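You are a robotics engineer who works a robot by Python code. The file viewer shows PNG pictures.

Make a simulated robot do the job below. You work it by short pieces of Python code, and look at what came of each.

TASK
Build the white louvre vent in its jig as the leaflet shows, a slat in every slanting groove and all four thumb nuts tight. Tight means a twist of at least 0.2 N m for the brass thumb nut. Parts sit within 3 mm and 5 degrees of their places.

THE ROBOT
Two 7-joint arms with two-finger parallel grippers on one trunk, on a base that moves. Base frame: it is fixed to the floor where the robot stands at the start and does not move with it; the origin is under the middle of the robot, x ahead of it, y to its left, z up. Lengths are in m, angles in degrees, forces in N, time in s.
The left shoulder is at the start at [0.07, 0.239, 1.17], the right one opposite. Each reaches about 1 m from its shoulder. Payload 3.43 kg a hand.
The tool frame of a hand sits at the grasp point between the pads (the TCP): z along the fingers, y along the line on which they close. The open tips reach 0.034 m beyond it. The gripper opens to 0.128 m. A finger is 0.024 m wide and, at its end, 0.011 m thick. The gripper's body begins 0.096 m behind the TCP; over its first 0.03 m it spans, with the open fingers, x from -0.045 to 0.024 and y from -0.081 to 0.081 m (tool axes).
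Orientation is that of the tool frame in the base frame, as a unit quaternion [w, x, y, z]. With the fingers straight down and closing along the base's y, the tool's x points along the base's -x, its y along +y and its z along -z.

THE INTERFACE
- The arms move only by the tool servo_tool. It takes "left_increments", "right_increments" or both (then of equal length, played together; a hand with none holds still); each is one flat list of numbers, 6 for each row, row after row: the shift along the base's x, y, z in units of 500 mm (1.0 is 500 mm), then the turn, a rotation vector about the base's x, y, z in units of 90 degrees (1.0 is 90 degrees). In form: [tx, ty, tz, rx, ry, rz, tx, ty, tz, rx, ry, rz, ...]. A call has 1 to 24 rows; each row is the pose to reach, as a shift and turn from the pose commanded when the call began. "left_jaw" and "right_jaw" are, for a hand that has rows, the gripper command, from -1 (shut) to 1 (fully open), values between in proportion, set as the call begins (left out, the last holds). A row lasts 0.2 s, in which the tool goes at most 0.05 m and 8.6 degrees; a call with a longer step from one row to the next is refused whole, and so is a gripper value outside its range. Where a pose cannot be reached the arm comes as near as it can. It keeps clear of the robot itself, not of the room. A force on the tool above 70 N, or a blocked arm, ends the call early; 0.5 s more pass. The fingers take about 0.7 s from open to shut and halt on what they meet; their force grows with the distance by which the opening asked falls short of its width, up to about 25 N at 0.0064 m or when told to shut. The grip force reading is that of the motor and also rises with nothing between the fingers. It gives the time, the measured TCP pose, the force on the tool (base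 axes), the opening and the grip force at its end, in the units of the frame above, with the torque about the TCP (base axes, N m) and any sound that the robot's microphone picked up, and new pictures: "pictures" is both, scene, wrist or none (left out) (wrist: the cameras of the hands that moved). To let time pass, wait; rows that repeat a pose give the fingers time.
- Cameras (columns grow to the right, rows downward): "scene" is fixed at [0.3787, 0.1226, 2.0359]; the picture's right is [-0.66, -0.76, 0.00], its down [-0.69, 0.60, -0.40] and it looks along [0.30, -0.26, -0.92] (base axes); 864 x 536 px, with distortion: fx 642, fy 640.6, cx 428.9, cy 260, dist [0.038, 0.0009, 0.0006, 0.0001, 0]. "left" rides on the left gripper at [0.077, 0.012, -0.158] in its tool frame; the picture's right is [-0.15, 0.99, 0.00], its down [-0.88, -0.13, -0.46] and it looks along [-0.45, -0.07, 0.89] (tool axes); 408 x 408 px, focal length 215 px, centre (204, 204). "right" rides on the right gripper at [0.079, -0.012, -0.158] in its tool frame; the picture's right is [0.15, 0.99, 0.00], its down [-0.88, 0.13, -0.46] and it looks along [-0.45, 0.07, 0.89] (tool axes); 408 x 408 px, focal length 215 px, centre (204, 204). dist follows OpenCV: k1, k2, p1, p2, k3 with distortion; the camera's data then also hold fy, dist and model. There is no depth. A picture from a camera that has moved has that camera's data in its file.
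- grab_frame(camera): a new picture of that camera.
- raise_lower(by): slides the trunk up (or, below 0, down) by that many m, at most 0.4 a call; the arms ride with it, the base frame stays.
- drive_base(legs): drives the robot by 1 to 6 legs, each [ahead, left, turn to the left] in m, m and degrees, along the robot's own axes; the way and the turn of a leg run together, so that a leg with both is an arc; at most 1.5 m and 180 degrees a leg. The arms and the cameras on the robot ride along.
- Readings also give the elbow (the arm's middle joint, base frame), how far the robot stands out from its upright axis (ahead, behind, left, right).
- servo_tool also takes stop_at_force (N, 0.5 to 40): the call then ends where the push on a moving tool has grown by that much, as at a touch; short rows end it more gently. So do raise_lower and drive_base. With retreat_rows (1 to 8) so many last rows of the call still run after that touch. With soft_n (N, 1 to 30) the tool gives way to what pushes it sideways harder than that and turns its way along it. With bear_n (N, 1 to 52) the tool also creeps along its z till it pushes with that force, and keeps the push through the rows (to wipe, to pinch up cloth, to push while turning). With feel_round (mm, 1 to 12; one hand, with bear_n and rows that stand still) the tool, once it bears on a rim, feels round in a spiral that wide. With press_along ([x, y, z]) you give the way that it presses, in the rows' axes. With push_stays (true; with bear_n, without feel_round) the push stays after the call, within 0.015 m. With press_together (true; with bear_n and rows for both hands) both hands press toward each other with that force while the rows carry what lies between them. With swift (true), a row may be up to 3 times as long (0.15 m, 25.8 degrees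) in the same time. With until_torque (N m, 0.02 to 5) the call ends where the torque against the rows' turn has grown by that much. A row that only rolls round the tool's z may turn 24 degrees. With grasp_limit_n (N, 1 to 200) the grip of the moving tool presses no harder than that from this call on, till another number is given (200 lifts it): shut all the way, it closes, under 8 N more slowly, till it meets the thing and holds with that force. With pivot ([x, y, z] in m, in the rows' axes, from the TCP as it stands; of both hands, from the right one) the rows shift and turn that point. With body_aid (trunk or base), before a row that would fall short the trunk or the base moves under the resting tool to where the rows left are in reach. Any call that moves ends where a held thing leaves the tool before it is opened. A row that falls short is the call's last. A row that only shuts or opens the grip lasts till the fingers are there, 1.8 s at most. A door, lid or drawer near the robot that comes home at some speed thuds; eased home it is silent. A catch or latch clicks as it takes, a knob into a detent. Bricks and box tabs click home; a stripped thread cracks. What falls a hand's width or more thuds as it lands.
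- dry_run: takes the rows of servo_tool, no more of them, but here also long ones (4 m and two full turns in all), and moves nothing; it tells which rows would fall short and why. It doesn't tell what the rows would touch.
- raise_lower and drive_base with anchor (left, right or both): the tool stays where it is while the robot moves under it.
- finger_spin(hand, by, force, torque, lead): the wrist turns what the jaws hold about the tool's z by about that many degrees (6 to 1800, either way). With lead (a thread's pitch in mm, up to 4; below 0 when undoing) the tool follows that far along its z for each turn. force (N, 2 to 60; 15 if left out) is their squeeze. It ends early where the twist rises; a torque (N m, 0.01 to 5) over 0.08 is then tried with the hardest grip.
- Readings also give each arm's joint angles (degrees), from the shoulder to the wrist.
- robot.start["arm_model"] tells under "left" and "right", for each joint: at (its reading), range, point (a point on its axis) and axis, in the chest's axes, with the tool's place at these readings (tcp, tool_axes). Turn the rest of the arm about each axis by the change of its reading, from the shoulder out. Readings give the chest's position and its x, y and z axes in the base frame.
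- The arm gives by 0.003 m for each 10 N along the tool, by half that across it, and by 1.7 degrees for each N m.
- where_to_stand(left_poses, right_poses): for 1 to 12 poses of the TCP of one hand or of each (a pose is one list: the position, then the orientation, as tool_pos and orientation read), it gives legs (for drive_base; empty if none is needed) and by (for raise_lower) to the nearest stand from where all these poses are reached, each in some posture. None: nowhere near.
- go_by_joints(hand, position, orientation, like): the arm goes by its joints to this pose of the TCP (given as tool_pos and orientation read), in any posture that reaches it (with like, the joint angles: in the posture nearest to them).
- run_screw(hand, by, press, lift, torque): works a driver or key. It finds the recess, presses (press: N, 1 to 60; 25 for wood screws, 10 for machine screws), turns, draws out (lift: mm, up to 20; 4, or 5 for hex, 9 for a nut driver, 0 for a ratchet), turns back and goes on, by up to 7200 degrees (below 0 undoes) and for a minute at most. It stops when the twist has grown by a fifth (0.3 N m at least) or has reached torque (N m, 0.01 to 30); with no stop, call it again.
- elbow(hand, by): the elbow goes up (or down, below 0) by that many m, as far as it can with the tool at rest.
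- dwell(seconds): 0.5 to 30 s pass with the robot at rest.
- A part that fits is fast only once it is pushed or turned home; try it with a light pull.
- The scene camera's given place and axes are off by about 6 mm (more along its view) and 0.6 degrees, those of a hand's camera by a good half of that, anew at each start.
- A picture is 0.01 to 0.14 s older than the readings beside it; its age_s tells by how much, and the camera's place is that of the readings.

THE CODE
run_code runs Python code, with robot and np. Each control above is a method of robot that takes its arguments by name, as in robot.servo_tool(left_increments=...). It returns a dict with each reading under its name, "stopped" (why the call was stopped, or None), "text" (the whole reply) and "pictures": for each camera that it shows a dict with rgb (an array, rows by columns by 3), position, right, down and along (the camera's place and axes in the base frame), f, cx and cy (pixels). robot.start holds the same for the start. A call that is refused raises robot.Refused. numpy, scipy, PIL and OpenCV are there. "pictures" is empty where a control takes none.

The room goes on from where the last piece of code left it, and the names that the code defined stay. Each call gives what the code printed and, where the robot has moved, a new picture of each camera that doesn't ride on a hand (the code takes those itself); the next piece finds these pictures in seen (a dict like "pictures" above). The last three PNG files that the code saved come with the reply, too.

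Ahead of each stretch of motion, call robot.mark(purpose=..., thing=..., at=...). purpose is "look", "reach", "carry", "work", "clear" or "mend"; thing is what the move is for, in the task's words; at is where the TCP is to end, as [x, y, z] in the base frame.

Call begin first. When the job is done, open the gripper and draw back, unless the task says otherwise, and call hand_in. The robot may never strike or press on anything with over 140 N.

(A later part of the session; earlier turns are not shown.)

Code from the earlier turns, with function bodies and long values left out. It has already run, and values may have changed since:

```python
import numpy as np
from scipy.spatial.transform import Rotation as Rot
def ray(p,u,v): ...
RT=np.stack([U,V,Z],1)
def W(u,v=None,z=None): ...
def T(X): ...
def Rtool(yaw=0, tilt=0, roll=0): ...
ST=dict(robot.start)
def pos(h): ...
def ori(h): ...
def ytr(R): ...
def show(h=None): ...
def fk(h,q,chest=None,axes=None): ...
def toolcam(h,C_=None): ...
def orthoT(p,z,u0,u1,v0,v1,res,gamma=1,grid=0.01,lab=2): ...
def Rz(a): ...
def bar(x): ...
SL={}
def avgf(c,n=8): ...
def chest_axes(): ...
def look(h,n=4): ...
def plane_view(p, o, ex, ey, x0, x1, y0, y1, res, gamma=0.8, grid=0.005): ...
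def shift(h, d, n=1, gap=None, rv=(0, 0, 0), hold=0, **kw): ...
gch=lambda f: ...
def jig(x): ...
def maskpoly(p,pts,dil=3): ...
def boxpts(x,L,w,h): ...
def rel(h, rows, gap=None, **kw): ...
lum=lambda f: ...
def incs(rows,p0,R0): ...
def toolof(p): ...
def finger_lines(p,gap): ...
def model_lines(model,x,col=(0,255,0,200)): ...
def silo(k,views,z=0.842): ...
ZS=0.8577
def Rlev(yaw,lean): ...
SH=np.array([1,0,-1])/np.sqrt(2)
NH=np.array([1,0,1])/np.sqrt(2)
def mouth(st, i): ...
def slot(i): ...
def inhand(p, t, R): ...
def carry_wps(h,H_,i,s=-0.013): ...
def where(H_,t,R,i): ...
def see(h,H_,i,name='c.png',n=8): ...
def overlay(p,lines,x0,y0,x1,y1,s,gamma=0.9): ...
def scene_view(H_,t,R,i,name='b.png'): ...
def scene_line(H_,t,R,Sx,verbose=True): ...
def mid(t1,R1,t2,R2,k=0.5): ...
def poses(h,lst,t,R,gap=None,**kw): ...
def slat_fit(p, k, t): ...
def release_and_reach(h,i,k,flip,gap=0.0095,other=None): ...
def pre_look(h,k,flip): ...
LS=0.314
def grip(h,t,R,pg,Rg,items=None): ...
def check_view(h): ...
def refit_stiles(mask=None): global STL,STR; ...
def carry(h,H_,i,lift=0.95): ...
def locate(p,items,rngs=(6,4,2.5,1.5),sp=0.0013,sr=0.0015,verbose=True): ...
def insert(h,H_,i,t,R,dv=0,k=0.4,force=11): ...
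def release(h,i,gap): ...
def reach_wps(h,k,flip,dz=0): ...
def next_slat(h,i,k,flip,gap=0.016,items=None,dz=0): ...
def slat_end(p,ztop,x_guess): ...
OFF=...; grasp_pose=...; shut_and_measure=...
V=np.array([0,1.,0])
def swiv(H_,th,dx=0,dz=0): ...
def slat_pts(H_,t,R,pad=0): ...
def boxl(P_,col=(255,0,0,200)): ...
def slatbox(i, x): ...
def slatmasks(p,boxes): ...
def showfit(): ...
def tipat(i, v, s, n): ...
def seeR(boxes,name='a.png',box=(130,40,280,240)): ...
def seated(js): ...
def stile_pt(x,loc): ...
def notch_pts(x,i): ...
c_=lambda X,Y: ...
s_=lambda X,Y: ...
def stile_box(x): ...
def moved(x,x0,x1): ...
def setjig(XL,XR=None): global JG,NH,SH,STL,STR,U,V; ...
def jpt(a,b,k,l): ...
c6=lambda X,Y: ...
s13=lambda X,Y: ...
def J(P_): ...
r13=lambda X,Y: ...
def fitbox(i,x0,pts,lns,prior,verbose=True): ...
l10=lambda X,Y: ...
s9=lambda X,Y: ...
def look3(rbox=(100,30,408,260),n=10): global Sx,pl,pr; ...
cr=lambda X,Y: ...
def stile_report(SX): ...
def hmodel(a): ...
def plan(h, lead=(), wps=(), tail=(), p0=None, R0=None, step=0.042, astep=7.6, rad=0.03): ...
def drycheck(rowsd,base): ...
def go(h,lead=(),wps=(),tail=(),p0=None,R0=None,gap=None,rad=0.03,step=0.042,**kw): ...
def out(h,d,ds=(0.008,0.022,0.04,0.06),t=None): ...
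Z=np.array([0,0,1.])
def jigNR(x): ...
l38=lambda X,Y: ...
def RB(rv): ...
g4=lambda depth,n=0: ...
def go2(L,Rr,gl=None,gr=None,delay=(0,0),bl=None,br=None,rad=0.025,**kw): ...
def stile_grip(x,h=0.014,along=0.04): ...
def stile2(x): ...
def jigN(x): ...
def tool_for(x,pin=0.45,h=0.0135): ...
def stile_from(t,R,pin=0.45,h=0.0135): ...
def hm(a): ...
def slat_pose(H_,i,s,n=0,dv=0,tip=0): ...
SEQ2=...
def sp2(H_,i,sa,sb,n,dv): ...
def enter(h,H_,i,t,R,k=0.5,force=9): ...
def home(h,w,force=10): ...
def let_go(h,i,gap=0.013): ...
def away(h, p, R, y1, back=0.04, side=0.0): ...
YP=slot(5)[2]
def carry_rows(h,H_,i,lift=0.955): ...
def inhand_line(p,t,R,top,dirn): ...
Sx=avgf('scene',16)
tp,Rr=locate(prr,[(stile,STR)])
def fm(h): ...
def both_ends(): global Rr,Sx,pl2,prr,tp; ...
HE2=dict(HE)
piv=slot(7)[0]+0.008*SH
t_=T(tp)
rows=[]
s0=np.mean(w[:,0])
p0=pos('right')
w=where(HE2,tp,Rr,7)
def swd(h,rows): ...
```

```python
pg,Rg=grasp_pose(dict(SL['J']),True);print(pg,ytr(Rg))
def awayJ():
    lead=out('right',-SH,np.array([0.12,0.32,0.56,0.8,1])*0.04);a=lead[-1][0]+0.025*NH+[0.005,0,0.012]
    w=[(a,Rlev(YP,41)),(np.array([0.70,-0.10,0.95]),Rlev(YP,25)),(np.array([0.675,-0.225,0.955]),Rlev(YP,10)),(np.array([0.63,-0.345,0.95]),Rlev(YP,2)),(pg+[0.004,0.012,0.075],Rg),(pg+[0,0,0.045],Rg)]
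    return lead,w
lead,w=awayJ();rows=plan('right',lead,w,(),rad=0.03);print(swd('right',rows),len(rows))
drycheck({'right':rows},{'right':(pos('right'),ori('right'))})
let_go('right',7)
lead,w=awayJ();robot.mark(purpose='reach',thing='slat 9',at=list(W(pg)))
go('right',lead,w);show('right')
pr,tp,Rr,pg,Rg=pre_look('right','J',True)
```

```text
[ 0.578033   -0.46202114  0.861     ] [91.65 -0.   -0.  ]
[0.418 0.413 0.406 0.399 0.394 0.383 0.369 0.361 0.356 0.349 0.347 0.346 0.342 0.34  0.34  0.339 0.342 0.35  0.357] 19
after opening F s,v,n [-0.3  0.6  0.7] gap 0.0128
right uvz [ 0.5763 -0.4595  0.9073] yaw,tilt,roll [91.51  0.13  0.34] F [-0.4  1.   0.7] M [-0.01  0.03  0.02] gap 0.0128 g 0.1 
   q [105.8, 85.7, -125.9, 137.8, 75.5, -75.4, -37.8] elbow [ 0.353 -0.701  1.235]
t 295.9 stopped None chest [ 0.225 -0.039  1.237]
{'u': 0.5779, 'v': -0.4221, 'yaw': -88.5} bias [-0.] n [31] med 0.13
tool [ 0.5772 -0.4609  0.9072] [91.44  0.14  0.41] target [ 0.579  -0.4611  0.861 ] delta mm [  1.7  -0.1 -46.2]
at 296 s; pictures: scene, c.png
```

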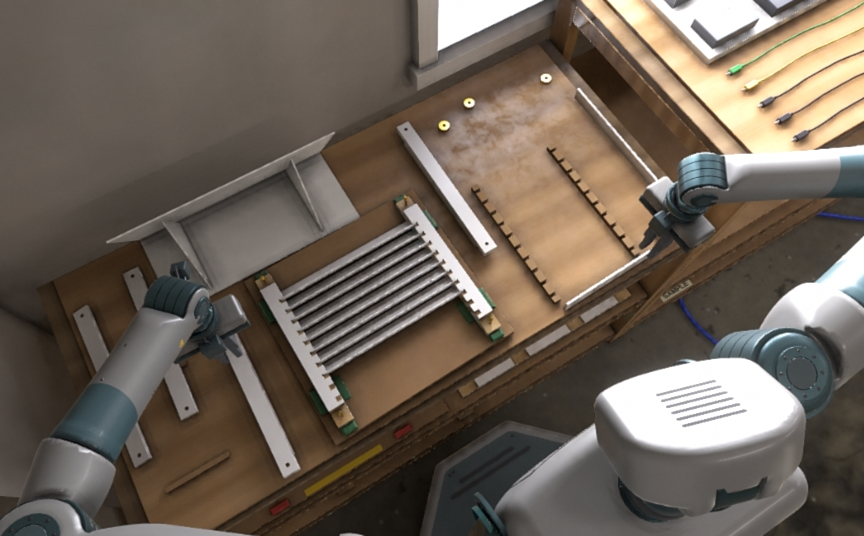

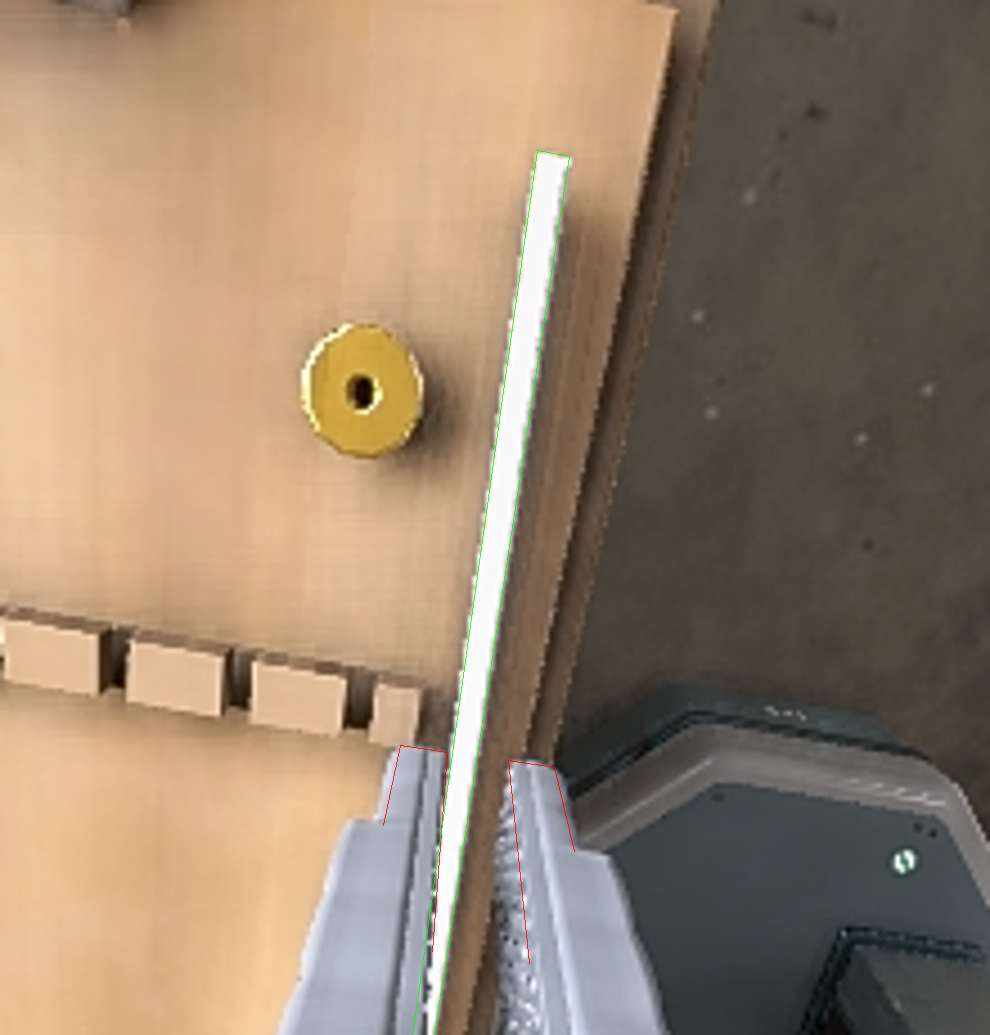

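```python
NUTV=[pr]
pg=pg+[0,0,0.0012];t_=T(tp)
poses('right',[(pg+[0,0,(t_[2]-pg[2])*f],Rg) for f in(0.75,0.5,0.25,0.08,0)],tp,Rr,gap=0.022,stop_at_force=4)
show('right')
if not ST['stopped']:
    HJ=shut_and_measure('right')
```

```text
right uvz [ 0.5783 -0.463   0.8625] yaw,tilt,roll [91.42 -0.16 -0.02] F [ 0.4  0.1 -0.6] M [-0.04 -0.02 -0.02] gap 0.0222 g 0.1 
   q [98.7, 82.9, -126.8, 134.8, 70.1, -69.7, -36.1] elbow [ 0.374 -0.701  1.226]
t 298.3 stopped None chest [ 0.224 -0.039  1.234]
right uvz [ 0.5784 -0.4628  0.8625] yaw,tilt,roll [91.42 -0.32 -0.03] F [ 0.4  1.2 -0.9] M [-0.05 -0.01  0.02] gap 0.0049 g 24.7 
   q [98.7, 82.8, -126.8, 134.8, 70.1, -69.8, -36.1] elbow [ 0.374 -0.701  1.226]
t 298.8 stopped None chest [ 0.224 -0.039  1.234]
[ 0.5800114  -0.46215291  0.86191945] [91.4  -0.3  -0.03]
  end step 100 of level 248 -> 148
end x 0.1165 y0 0.0000 yaw 0.00 top z 0.0200 lead z 0.0528 0.0527
at 299 s; pictures: scene, a.png
```

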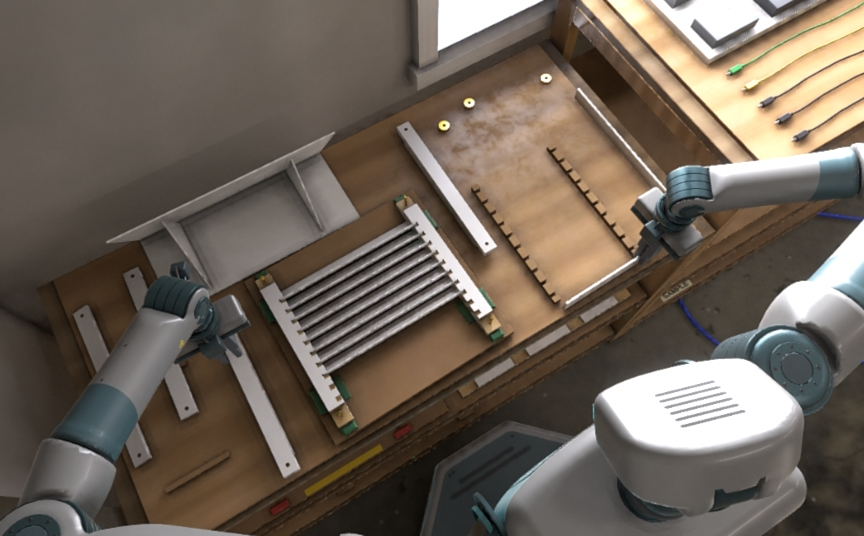

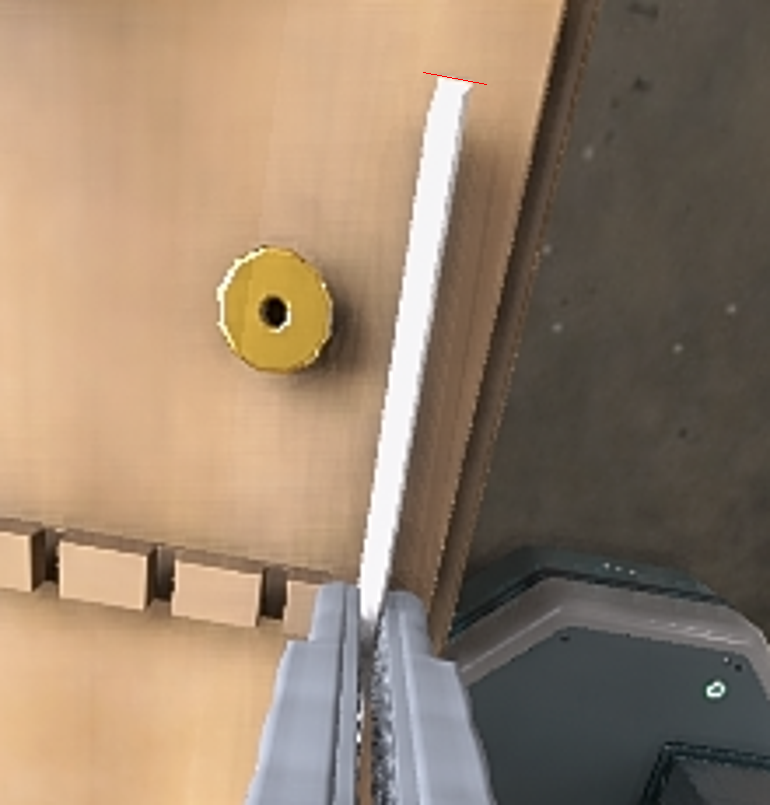

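```python
def sp3(H_,i,sa,sb,na,nb,dv):
    p,R=sp2(H_,i,sa,sb,(na+nb)/2,dv);Rb=RT.T@R;m_=p+Rb@((H_['A']+H_['B'])/2)
    Rk=Rot.from_rotvec(SH*(nb-na)/1000/LS).as_matrix();return m_+Rk@(p-m_),RT@Rk@Rb
SEQ3=[(0,-8,3.5,3.5,2),(0.3,-7.7,1.6,2,2),(0.8,-7.3,0,1.5,2),(2,-6.5,-1.2,1.4,1.8),(4,-6,-1.2,1.4,0.8),(5,-5,-1.2,1.4,-0.6),(5.5,-3,-1.1,1.3,-0.9),(6,-1,-1.1,0.4,-0.9),(6.5,1,-1.1,-1.0,-0.9),(7.5,4,-1.1,-1.3,-0.9),(9,8,-0.9,-0.9,-0.7),(12,12,-0.5,-0.3,-0.3)]
def enter3(h,H_,i,t,R,ob=0.8,force=9):
    robot.mark(purpose='work',thing='slat %d into its grooves'%(i+1),at=list(W(slat_pose(H_,i,0.039)[0])))
    Rb=mid(t,R,t,sp2(H_,i,*SEQ2[0])[1],0)[1]
    poses(h,[sp3(H_,i,a,b,na,nb+ob,dv) for a,b,na,nb,dv in SEQ3],t,Rb,stop_at_force=force);show(h);fm(h)
    p,t,R,w=see(h,H_,i);Sx=avgf('scene',10);scene_line(H_,t,R,Sx);scene_view(H_,t,R,i);return t,R,w
p,R=sp2(HJ,8,-1.8,-9.5,7.5,2);t_=T(pos('right'));end=p+0.025*NH+[0,0,0.03]
lead=out('right',Z,(0.008,0.024,0.048,0.074))
w=[(t_+[0.004,0.01,0.095],None),(np.array([0.63,-0.345,0.962]),Rlev(YP,2)),(np.array([0.675,-0.225,0.965]),Rlev(YP,10)),(np.array([0.695,-0.10,0.962]),Rlev(YP,24)),(end+[0.012,-0.012,0],Rlev(YP,41)),(p+0.02*NH+[0,0,0.003],R)]
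tail=[(p+0.009*NH,R),(p+0.003*NH,R),(p,R)]
rows=plan('right',lead,w,tail,rad=0.02);print(swd('right',rows),len(rows))
for p_,R_ in rows: P_=slat_pts(HJ,p_,R_);print(T(p_).round(3),P_.min(0).round(3),P_.max(0).round(3))
drycheck({'right':rows},{'right':(pos('right'),ori('right'))})
```

```text
[0.368 0.362 0.356 0.35  0.342 0.338 0.338 0.339 0.339 0.344 0.348 0.347 0.351 0.356 0.352 0.356 0.362 0.366 0.366 0.366 0.366] 21
[ 0.578 -0.463  0.87 ] [ 0.57  -0.579  0.818] [ 0.584 -0.265  0.851]
[ 0.578 -0.463  0.887] [ 0.57  -0.579  0.834] [ 0.584 -0.265  0.867]
[ 0.578 -0.463  0.911] [ 0.57  -0.579  0.858] [ 0.584 -0.265  0.891]
[ 0.578 -0.463  0.936] [ 0.57  -0.579  0.884] [ 0.584 -0.265  0.917]
[ 0.59  -0.436  0.958] [ 0.582 -0.552  0.905] [ 0.596 -0.238  0.938]
[ 0.605 -0.401  0.96 ] [ 0.598 -0.518  0.907] [ 0.612 -0.204  0.94 ]
[ 0.62  -0.367  0.961] [ 0.613 -0.483  0.908] [ 0.627 -0.169  0.941]
[ 0.636 -0.328  0.962] [ 0.63  -0.445  0.91 ] [ 0.645 -0.131  0.943]
[ 0.651 -0.289  0.963] [ 0.646 -0.405  0.911] [ 0.662 -0.091  0.944]
[ 0.664 -0.254  0.964] [ 0.66  -0.37   0.912] [ 0.677 -0.056  0.945]
[ 0.676 -0.218  0.965] [ 0.672 -0.334  0.912] [ 0.691 -0.02   0.946]
[ 0.683 -0.177  0.964] [ 0.681 -0.293  0.912] [0.702 0.021 0.946]
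[ 0.689 -0.135  0.963] [ 0.689 -0.252  0.912] [0.713 0.063 0.945]
[ 0.692 -0.098  0.961] [ 0.693 -0.215  0.912] [0.719 0.1   0.945]
[ 0.682 -0.063  0.958] [ 0.685 -0.179  0.911] [0.714 0.136 0.942]
[ 0.668 -0.023  0.954] [ 0.673 -0.139  0.91 ] [0.705 0.175 0.94 ]
[0.654 0.003 0.938] [ 0.66  -0.113  0.896] [0.696 0.201 0.927]
[0.645 0.01  0.921] [ 0.649 -0.106  0.879] [0.689 0.209 0.912]
[0.638 0.01  0.91 ] [ 0.641 -0.106  0.869] [0.682 0.209 0.902]
[0.633 0.01  0.906] [ 0.637 -0.106  0.864] [0.677 0.209 0.897]
[0.631 0.009 0.904] [ 0.635 -0.106  0.862] [0.675 0.209 0.895]
at 299 s; pictures: scene
```

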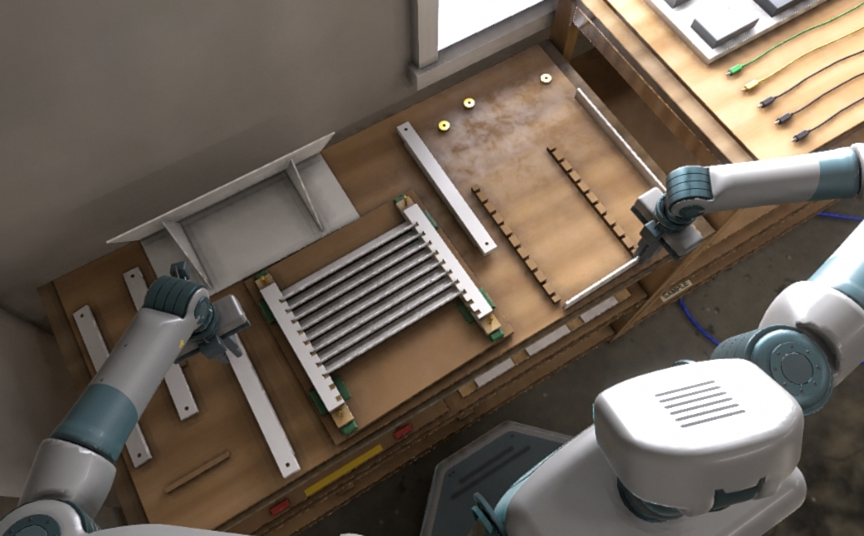

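```python
robot.mark(purpose='carry',thing='slat 9',at=list(W(p)))
go('right',lead,w,tail,rad=0.02);show('right')
pr,tp,Rr,w=see('right',HJ,8);Sx=scene_view(HJ,tp,Rr,8);scene_line(HJ,tp,Rr,Sx)
```

```text
right uvz [0.6309 0.0096 0.905 ] yaw,tilt,roll [93.87 45.02  3.53] F [ 0.1 -0.2 -0.4] M [0.   0.   0.01] gap 0.0049 g 24.5 
   q [88.8, -9.4, -124.3, 134.4, 39.7, -105.9, 59.0] elbow [ 0.709 -0.181  1.212]
t 304.3 stopped None chest [ 0.226 -0.037  1.242]
view shift mm [-2.6  1.   0.5] deg [ 0.    0.08 -0.15] bias -0.13 n [78] med 0.14
[0.62982904 0.00921726 0.90353922] [93.42 44.76  3.26]
  end A: s -2.8 n 6.7 play 3.3  end B: s -10.5 n 5.7 play -0.3
  scene: n error at A 0.7 at B -0.4 (n=42, med 0.08)
  scene: n error at A 3.0 at B 2.4 (n=40, med 0.35)
at 304 s; pictures: scene, c.png, b.png
```

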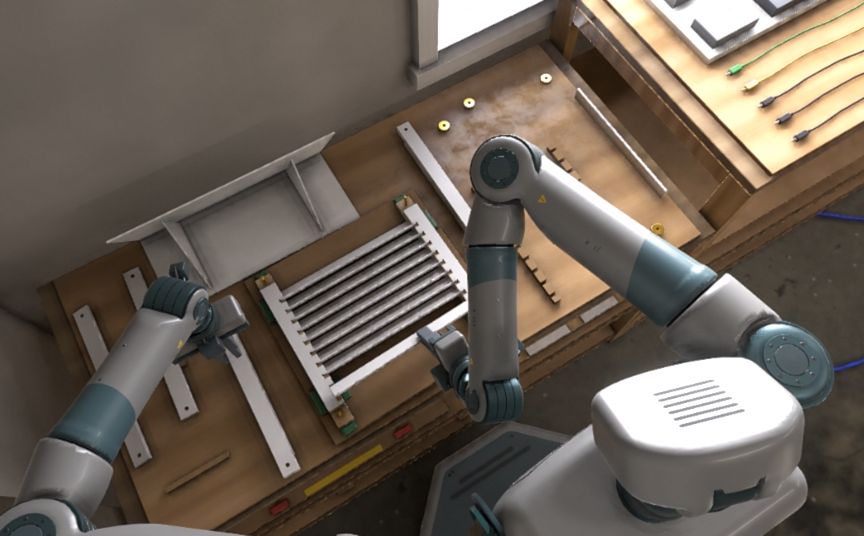

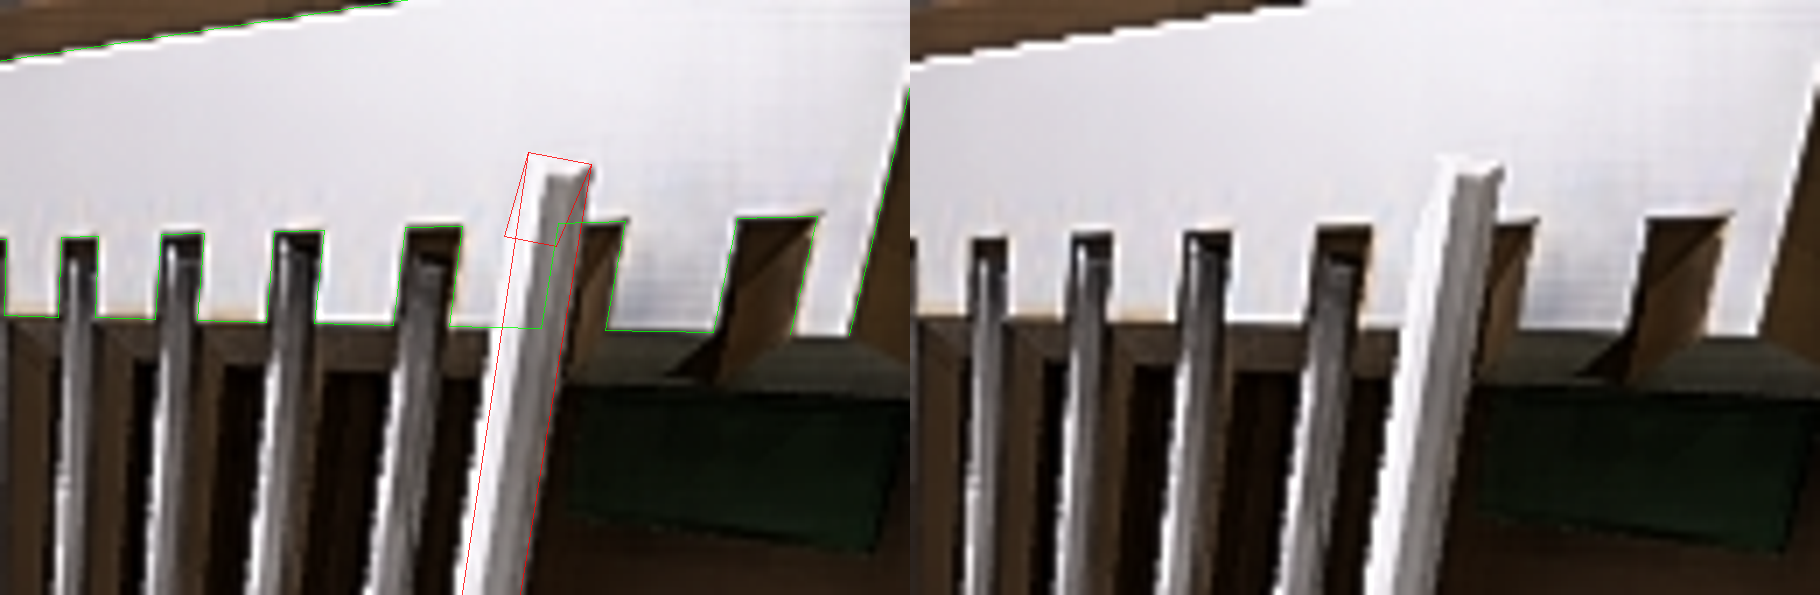

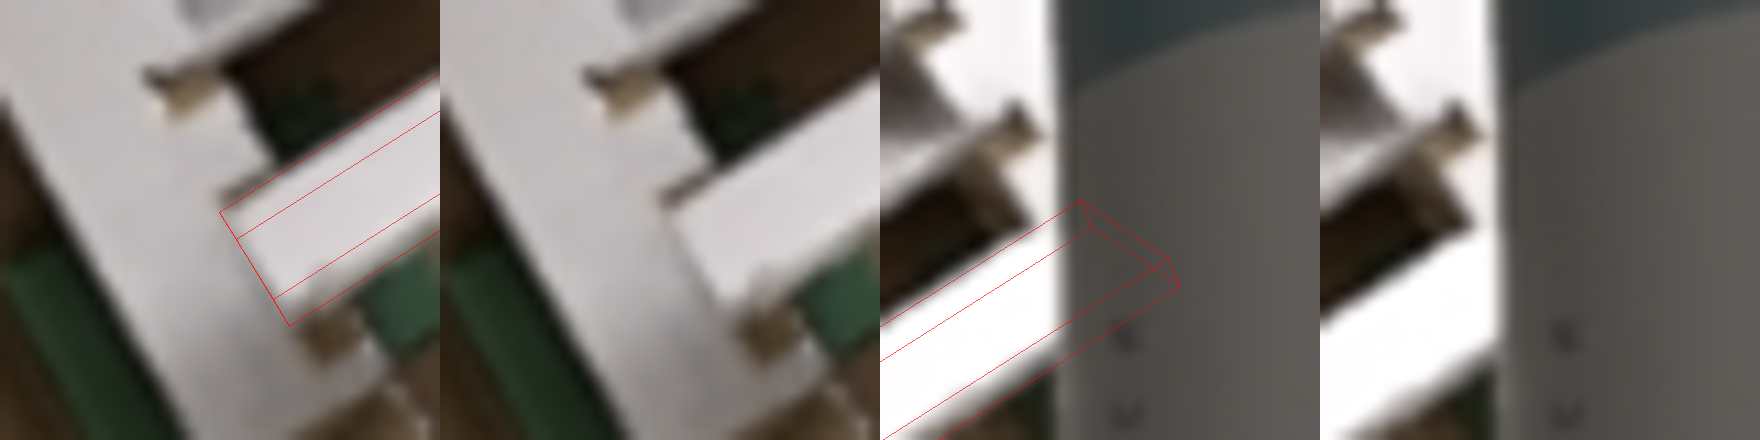

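```python
tp,Rr,w=enter3('right',HJ,8,tp,Rr,ob=1.1)
```

```text
right uvz [0.6393 0.0088 0.8861] yaw,tilt,roll [91.74 45.43  1.36] F [0.4 0.5 2.9] M [ 0.02 -0.02 -0.01] gap 0.0049 g 25.0 
   q [87.2, -9.3, -126.0, 131.8, 38.4, -105.4, 58.7] elbow [ 0.708 -0.18   1.203]
t 307.2 stopped None chest [ 0.226 -0.037  1.242]
F s,v,n [-1.7  0.5  2.4] M s,v,n [ 0.02 -0.02  0.01]
view shift mm [-3.2  0.8  0.4] deg [-0.    0.09 -0.03] bias -0.09 n [73] med 0.10
[0.63815778 0.00787578 0.88574293] [91.73 45.21  1.4 ]
  end A: s 12.9 n -0.4 play 0.6  end B: s 12.6 n 0.6 play 2.1
  scene: n error at A 0.6 at B -0.5 (n=42, med 0.09)
  scene: n error at A 3.5 at B 1.9 (n=38, med 0.70)
at 307 s; pictures: scene, c.png, b.png
```

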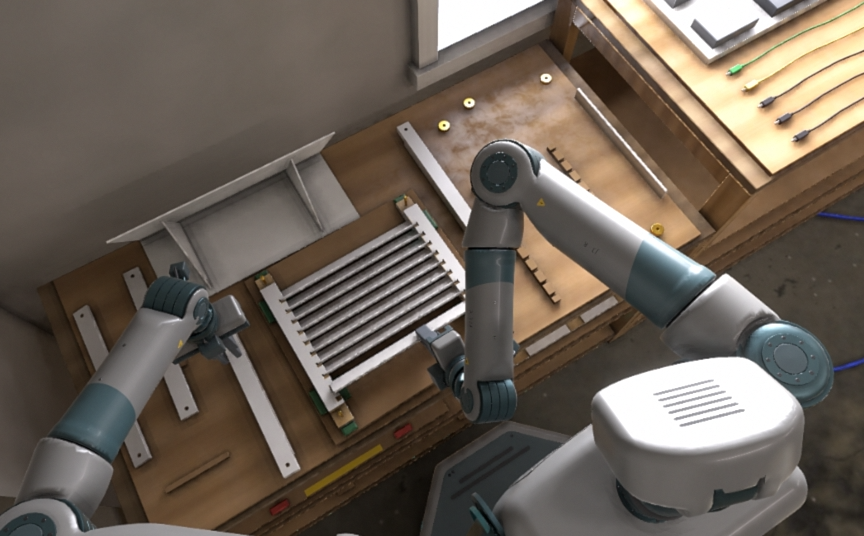

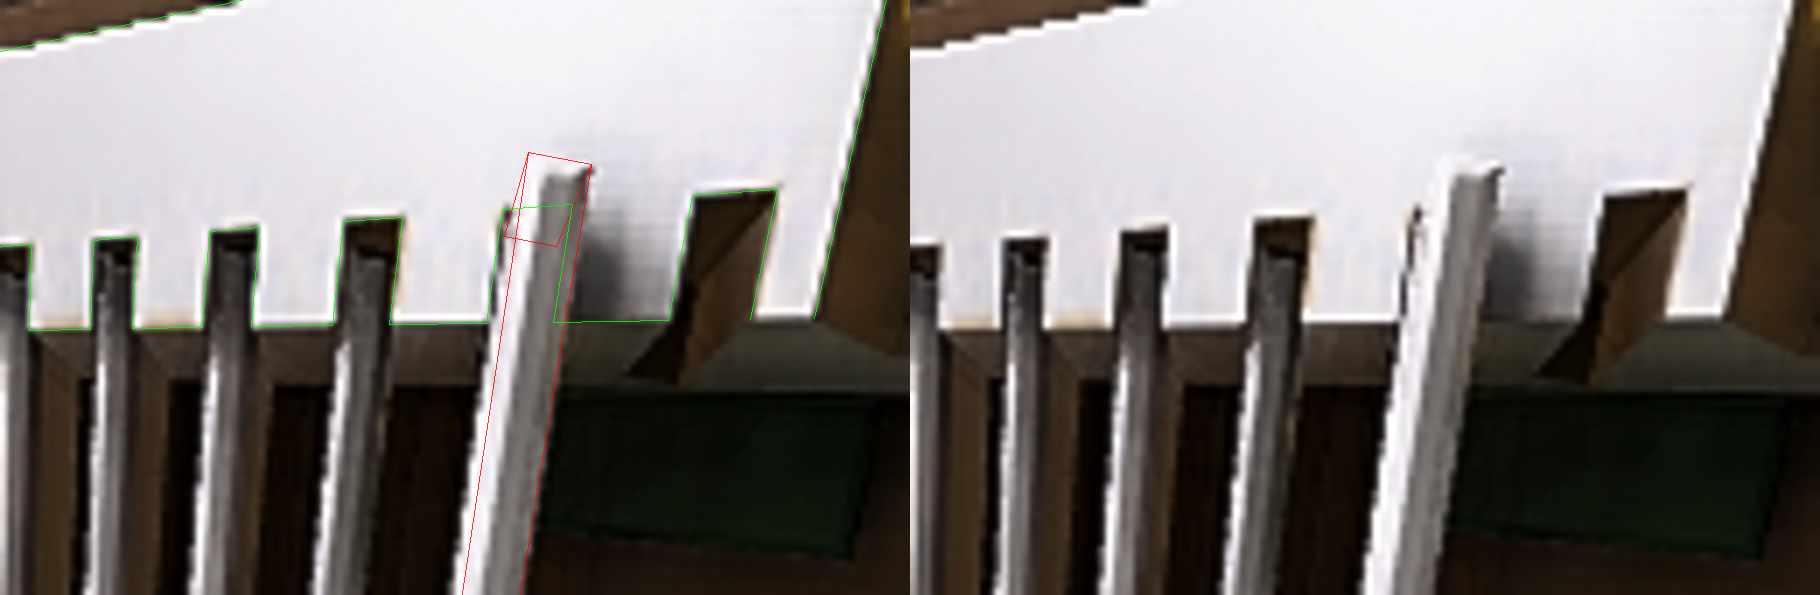

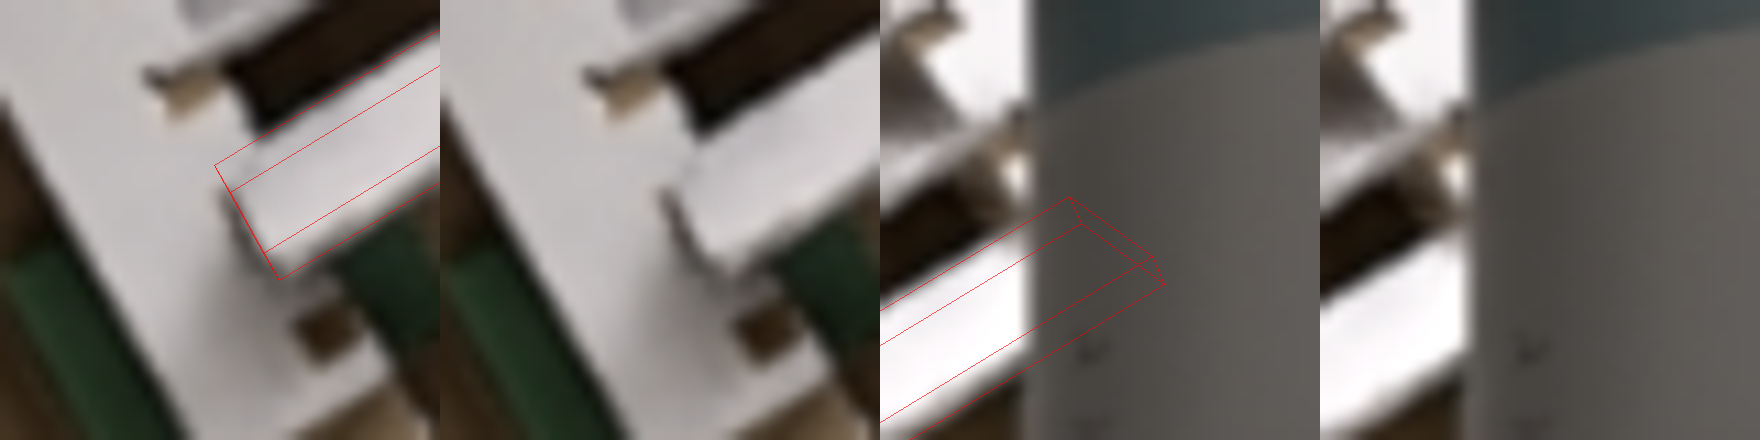

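```python
home('right',w)
```

```text
right uvz [0.6567 0.0094 0.8683] yaw,tilt,roll [91.96 45.44  1.45] F [-3.8  1.5  8.5] M [-0.11 -0.04 -0.09] gap 0.0049 g 24.9 
   q [86.6, -8.2, -127.8, 128.3, 35.9, -101.9, 56.7] elbow [ 0.71  -0.19   1.195]
t 309.1 stopped None chest [ 0.225 -0.036  1.241]
depth mm 37.7 F s,v,n [-8.7  1.6  3.3] M s,v,n [-0.02 -0.04 -0.15]
at 309 s; pictures: scene, c.png
```

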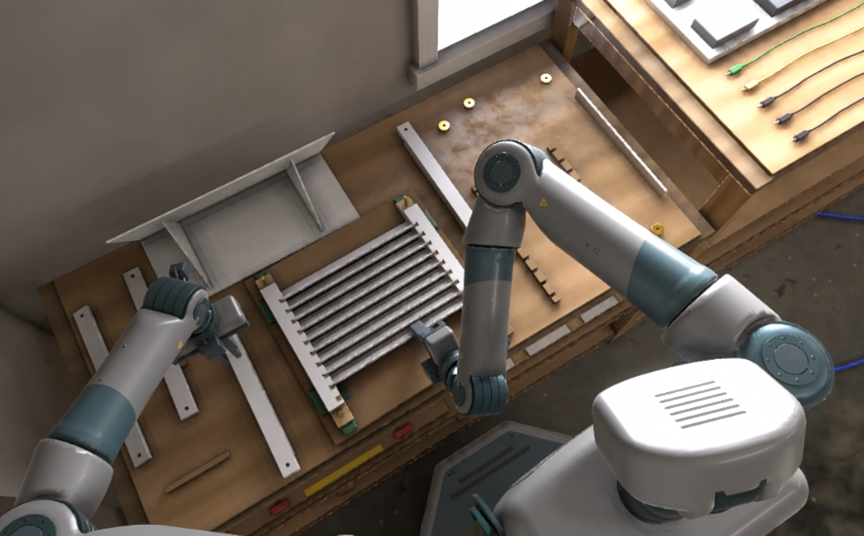

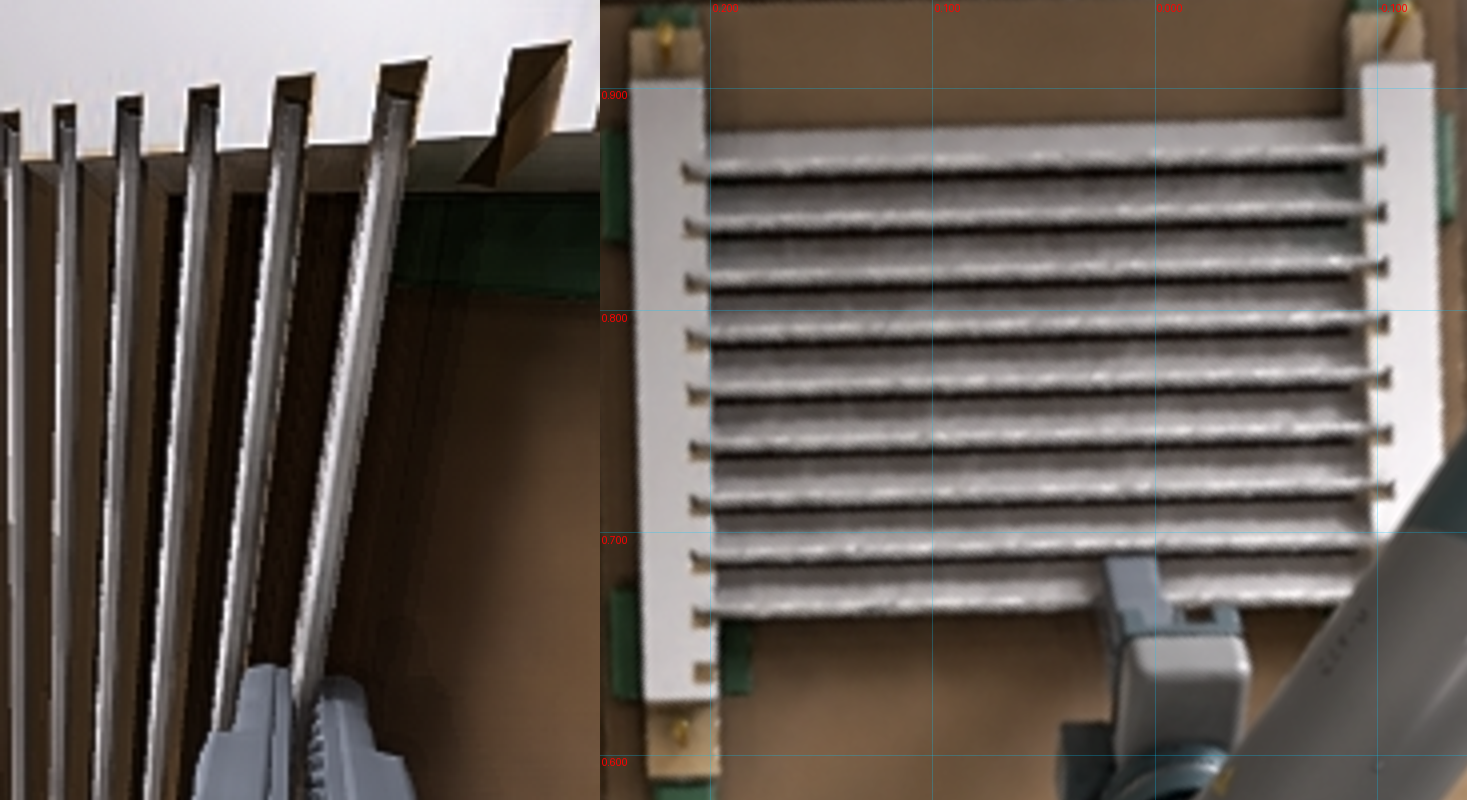

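```python
xI=dict(SL['I']);RI=Rtool(xI['yaw'],0,-10);RIb=RT.T@RI
def poseI(x):
    R=Rtool(x['yaw'],0,-10);Rb=RT.T@R;top=np.array([x['u'],x['v']+0.003,0.842]);return top+OFF*Rb[:,0]-0.0198*Rb[:,2],R
pI,RI=poseI(xI);print(pI,ytr(RI))
lead,w=away('right',pI+[0,0.004,0],RI,0)
rows=plan('right',lead,w,(),rad=0.03);print(swd('right',rows),len(rows))
for p_,R_ in rows[5:]: print(T(p_).round(3),np.round(ytr(R_),1))
drycheck({'right':rows},{'right':(pos('right'),ori('right'))})
let_go('right',8)
lead,w=away('right',pI+[0,0.004,0],RI,0);robot.mark(purpose='reach',thing='slat 10',at=list(W(pI)))
go('right',lead,w);show('right')
pr,tp,Rr=look('right',8);xI=slat_fit(pr,'I',tp)
edge=W(np.array([[0.6,-0.655,0.971],[1.1,-0.655,0.971]]))
edge=edge[0]+np.linspace(0.1,1,30)[:,None]*(edge[1]-edge[0])
overlay(pr,model_lines(bar,xI)+[(edge,(255,0,0,255))],0,0,408,408,2.4).save('c.png')
Sx=avgf('scene',8);orthoT(Sx,ZS,0.56,0.98,-0.16,0.27,0.0005,0.9,0.1,1).save('b.png')
```

```text
[ 0.78864235 -0.58958139  0.86144586] [ -0.45  -0.   -10.  ]
[0.396 0.391 0.384 0.377 0.372 0.369 0.362 0.358 0.359 0.363 0.37  0.382 0.399 0.418 0.438 0.462 0.488 0.509 0.53  0.553 0.572 0.575] 22
[ 0.651 -0.     0.924] [89.8 40.9  0. ]
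[ 0.666 -0.034  0.935] [83.4 37.2 -3.5]
[ 0.68  -0.073  0.943] [76.5 33.4 -6.9]
[ 0.693 -0.111  0.95 ] [70.2 29.2 -9.6]
[ 0.706 -0.151  0.957] [ 64.2  25.1 -11.3]
[ 0.717 -0.191  0.961] [ 58.3  21.2 -12. ]
[ 0.729 -0.231  0.965] [ 52.5  17.4 -12.2]
[ 0.74  -0.271  0.969] [ 46.8  13.5 -12. ]
[ 0.749 -0.311  0.97 ] [ 41.1  10.3 -11.2]
[ 0.757 -0.352  0.969] [35.1  7.6 -9.8]
[ 0.764 -0.394  0.968] [29.1  5.1 -8.2]
[ 0.771 -0.435  0.966] [23.   3.  -6.9]
[ 0.776 -0.476  0.961] [16.6  2.1 -7.3]
[ 0.781 -0.517  0.956] [10.2  1.4 -8.4]
[ 0.786 -0.558  0.95 ] [ 3.8  0.6 -9.4]
[ 0.789 -0.585  0.932] [ -0.3   0.  -10. ]
[ 0.789 -0.586  0.911] [ -0.4  -0.  -10. ]
after opening F s,v,n [-4.2 -0.8  0.2] gap 0.0131
right uvz [ 0.791  -0.5849  0.9119] yaw,tilt,roll [ -0.65  -0.24 -10.03] F [ 0.2 -0.4 -0.8] M [ 0.02 -0.01 -0.04] gap 0.0131 g 0.0 
   q [97.7, 66.8, -115.3, 94.7, 82.4, -76.5, 30.2] elbow [ 0.488 -0.66   1.254]
t 315.6 stopped None chest [ 0.226 -0.041  1.239]
{'u': 0.8275, 'v': -0.5954, 'yaw': -0.39} bias [-0.] n [26] med 0.14
at 316 s; pictures: scene, c.png, b.png
```

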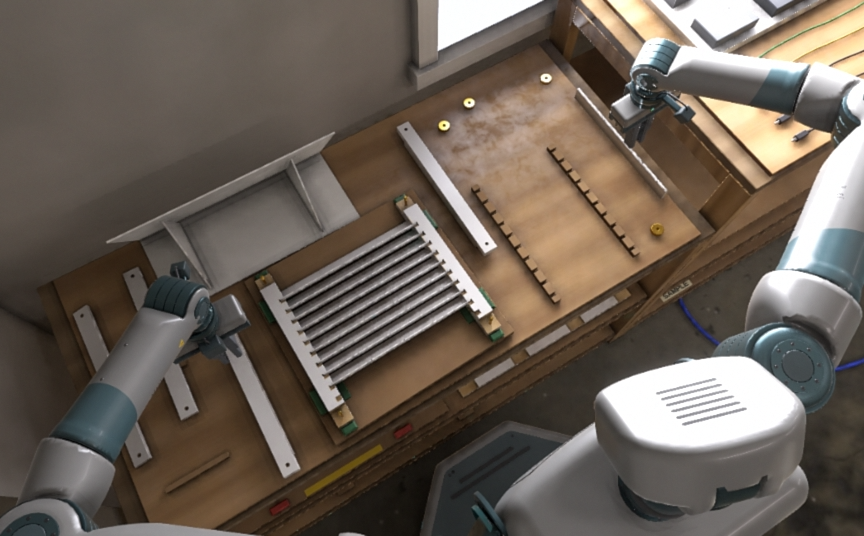

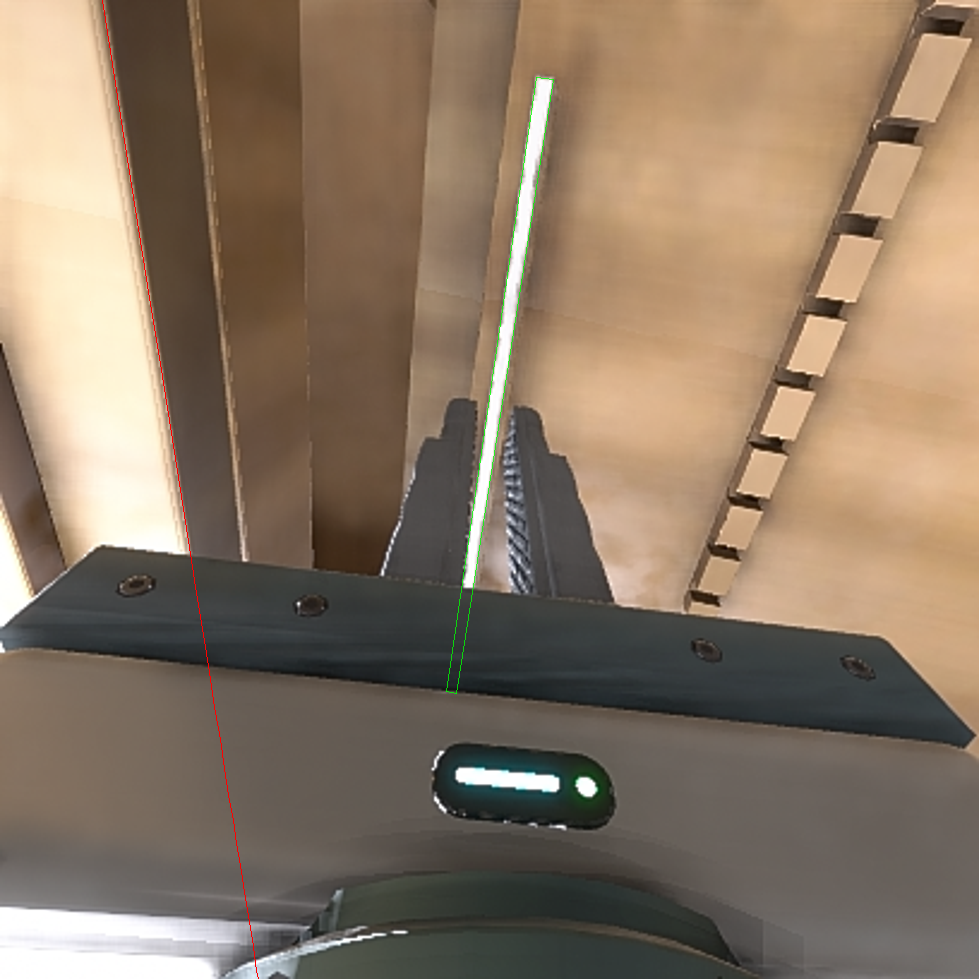

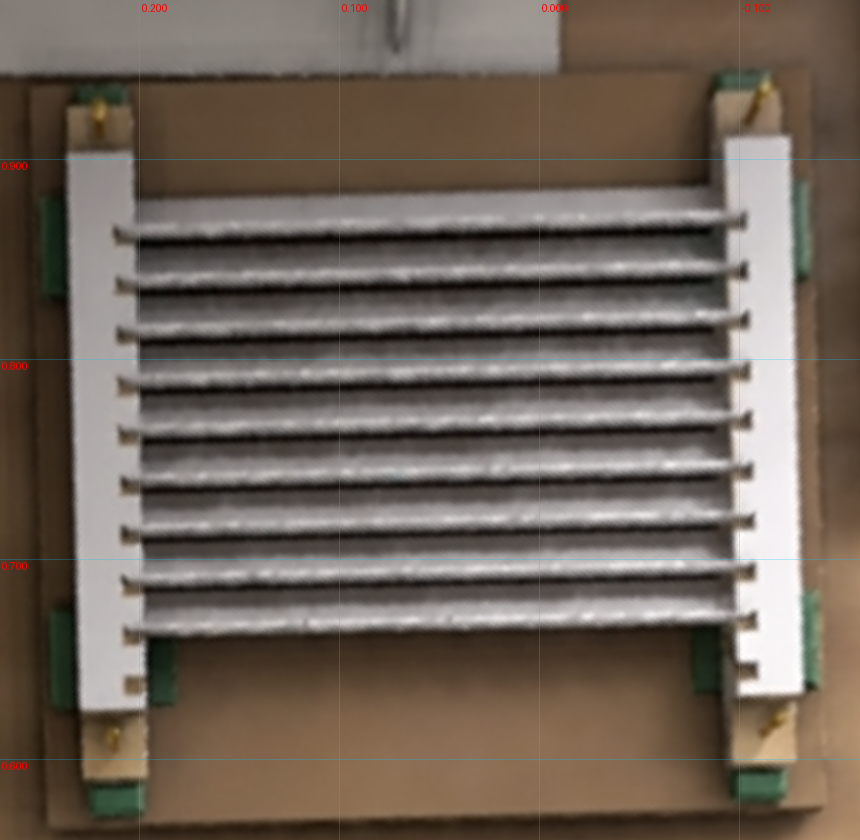

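```python
pI,RI=poseI(xI);t_=T(tp);print(t_,pI)
poses('right',[(pI+(t_-pI)*f*np.array([0,1,1]),RI) for f in(0.75,0.5,0.25,0.08,0)],tp,Rr,gap=0.028,stop_at_force=4)
show('right')
if not ST['stopped']:
    shift('right',(0,0,0),gap=0);show('right')
    pr,tp,Rr=look('right',8);tp=tp.copy();tp[2]=(tp[2]+pos('right')[2])/2;print(T(tp),ytr(Rr))
    HI=inhand_line(pr,tp,Rr,T(tp)*[1,1,0]+[0,-0.0035,0.842],Rz(xI['yaw'])@[1.,0,0])
    overlay(pr,boxl(slat_pts(HI,tp,Rr)),100,0,320,230,4).save('c.png')
```

```text
[ 0.79218648 -0.5850074   0.91255927] [ 0.78849701 -0.58869992  0.86145264]
right uvz [ 0.787  -0.5896  0.8611] yaw,tilt,roll [ -0.64  -0.36 -10.04] F [-0.5 -0.7  0.1] M [ 0.01 -0.01  0.  ] gap 0.028 g 0.2 
   q [91.9, 65.8, -116.2, 92.6, 80.2, -70.4, 31.0] elbow [ 0.493 -0.657  1.236]
t 318.4 stopped None chest [ 0.227 -0.04   1.242]
right uvz [ 0.7872 -0.5895  0.8607] yaw,tilt,roll [-0.52 -0.36 -9.93] F [ 0.3 -0.  -0.9] M [-0.04  0.04  0.03] gap 0.005 g 24.6 
   q [91.8, 65.7, -116.2, 92.5, 80.2, -70.4, 31.0] elbow [ 0.493 -0.657  1.236]
t 319.0 stopped None chest [ 0.227 -0.04   1.242]
[ 0.78611392 -0.58918934  0.86033354] [ -0.57  -0.27 -10.06]
  end step 86 of level 238 -> 95
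[0.11669355 0.         0.05187893] [-0.19730645  0.          0.05076017]
at 319 s; pictures: scene, c.png
```

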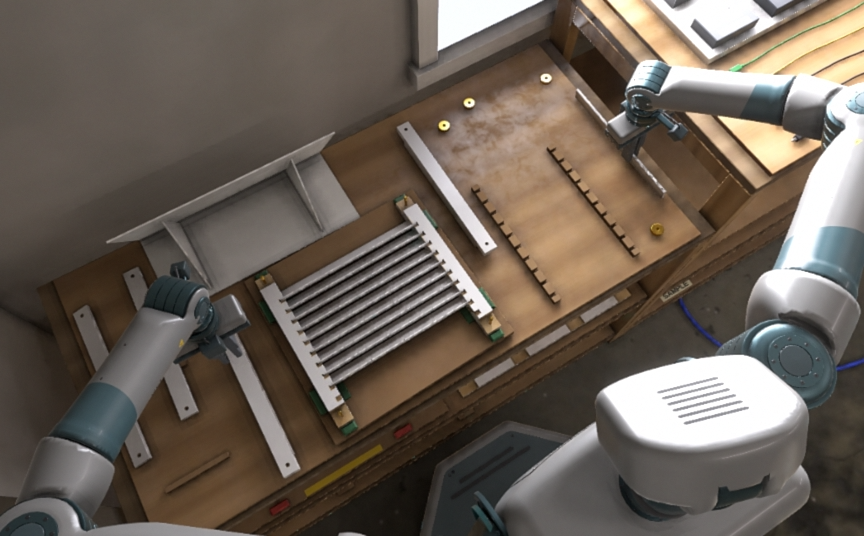

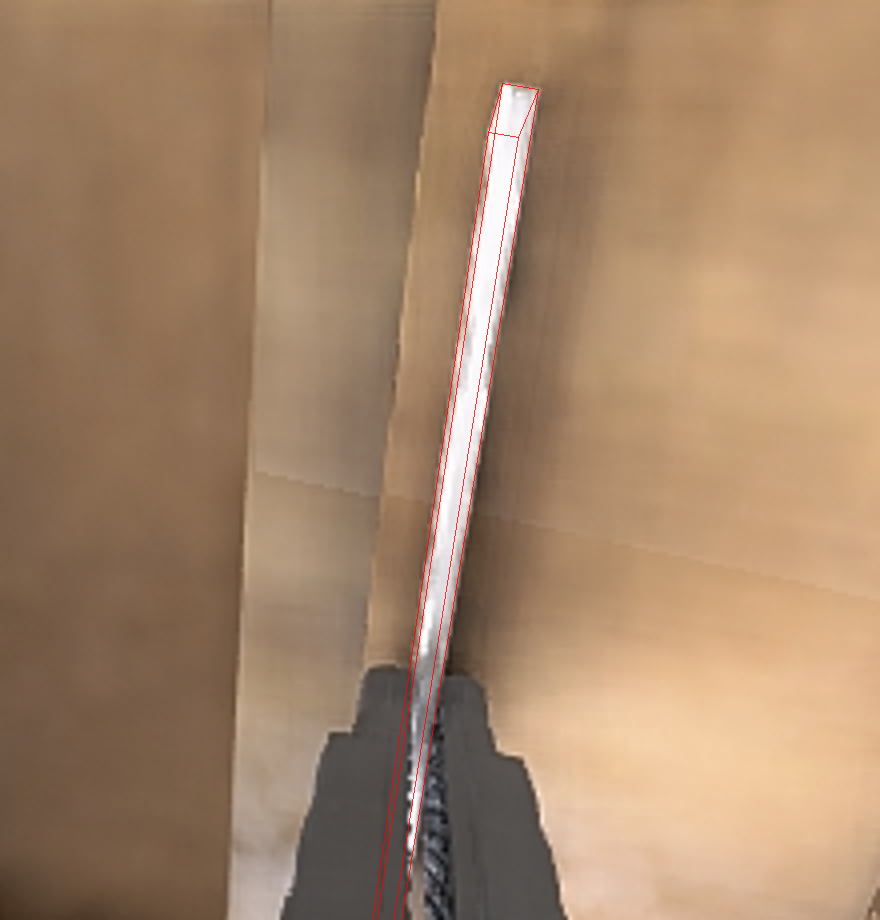

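```python
p,R=sp2(HI,9,-1.8,-9.5,7.5,2);t_=T(pos('right'));end=p+0.025*NH+[0,0,0.03]
lead=out('right',np.array([0,0.1,1]),(0.008,0.024,0.048,0.074))
w=[(t_+[-0.002,0.025,0.097],Rtool(2,0,-8)),(np.array([0.765,-0.42,0.965]),Rlev(22,3)),(np.array([0.735,-0.27,0.968]),Rlev(47,12)),(np.array([0.695,-0.125,0.965]),Rlev(71,25)),(end+[0.012,-0.012,0],Rlev(YP-1,41)),(p+0.02*NH+[0,0,0.003],R)]
tail=[(p+0.009*NH,R),(p+0.003*NH,R),(p,R)]
rows=plan('right',lead,w,tail,rad=0.02);print(swd('right',rows),len(rows))
print(np.array([slat_pts(HI,p_,R_).min(0)[2] for p_,R_ in rows]).round(3))
robot.mark(purpose='carry',thing='slat 10',at=list(W(p)))
go('right',lead,w,tail,rad=0.02);show('right')
pr,tp,Rr,w=see('right',HI,9);Sx=scene_view(HI,tp,Rr,9);scene_line(HI,tp,Rr,Sx)
```

```text
[0.582 0.578 0.572 0.567 0.551 0.529 0.511 0.493 0.473 0.449 0.43  0.413 0.396 0.38  0.37  0.363 0.354 0.348 0.349 0.353 0.357 0.359 0.359 0.359] 24
[0.817 0.833 0.857 0.883 0.905 0.908 0.91  0.912 0.913 0.913 0.914 0.916 0.916 0.915 0.915 0.916 0.913 0.911 0.909 0.896 0.879 0.869 0.864 0.862]
right uvz [0.6076 0.0125 0.9032] yaw,tilt,roll [93.84 45.1   3.44] F [-1.   0.4 -0.9] M [-0.06 -0.03 -0.01] gap 0.005 g 25.3 
   q [88.1, -13.2, -125.7, 135.6, 41.2, -108.2, 63.9] elbow [ 0.701 -0.151  1.214]
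t 324.9 stopped None chest [ 0.227 -0.035  1.244]
view shift mm [-1.8 -0.6 -0.2] deg [-0.01  0.09 -0.04] bias -0.11 n [64] med 0.14
[0.60587986 0.01206387 0.90178687] [93.56 44.95  3.43]
  end A: s -1.5 n 6.4 play 6.5  end B: s -10.7 n 5.3 play -3.5
  scene: n error at A 0.3 at B -0.6 (n=40, med 0.11)
  scene: n error at A 3.1 at B 2.7 (n=36, med 0.30)
at 325 s; pictures: scene, c.png, b.png
```

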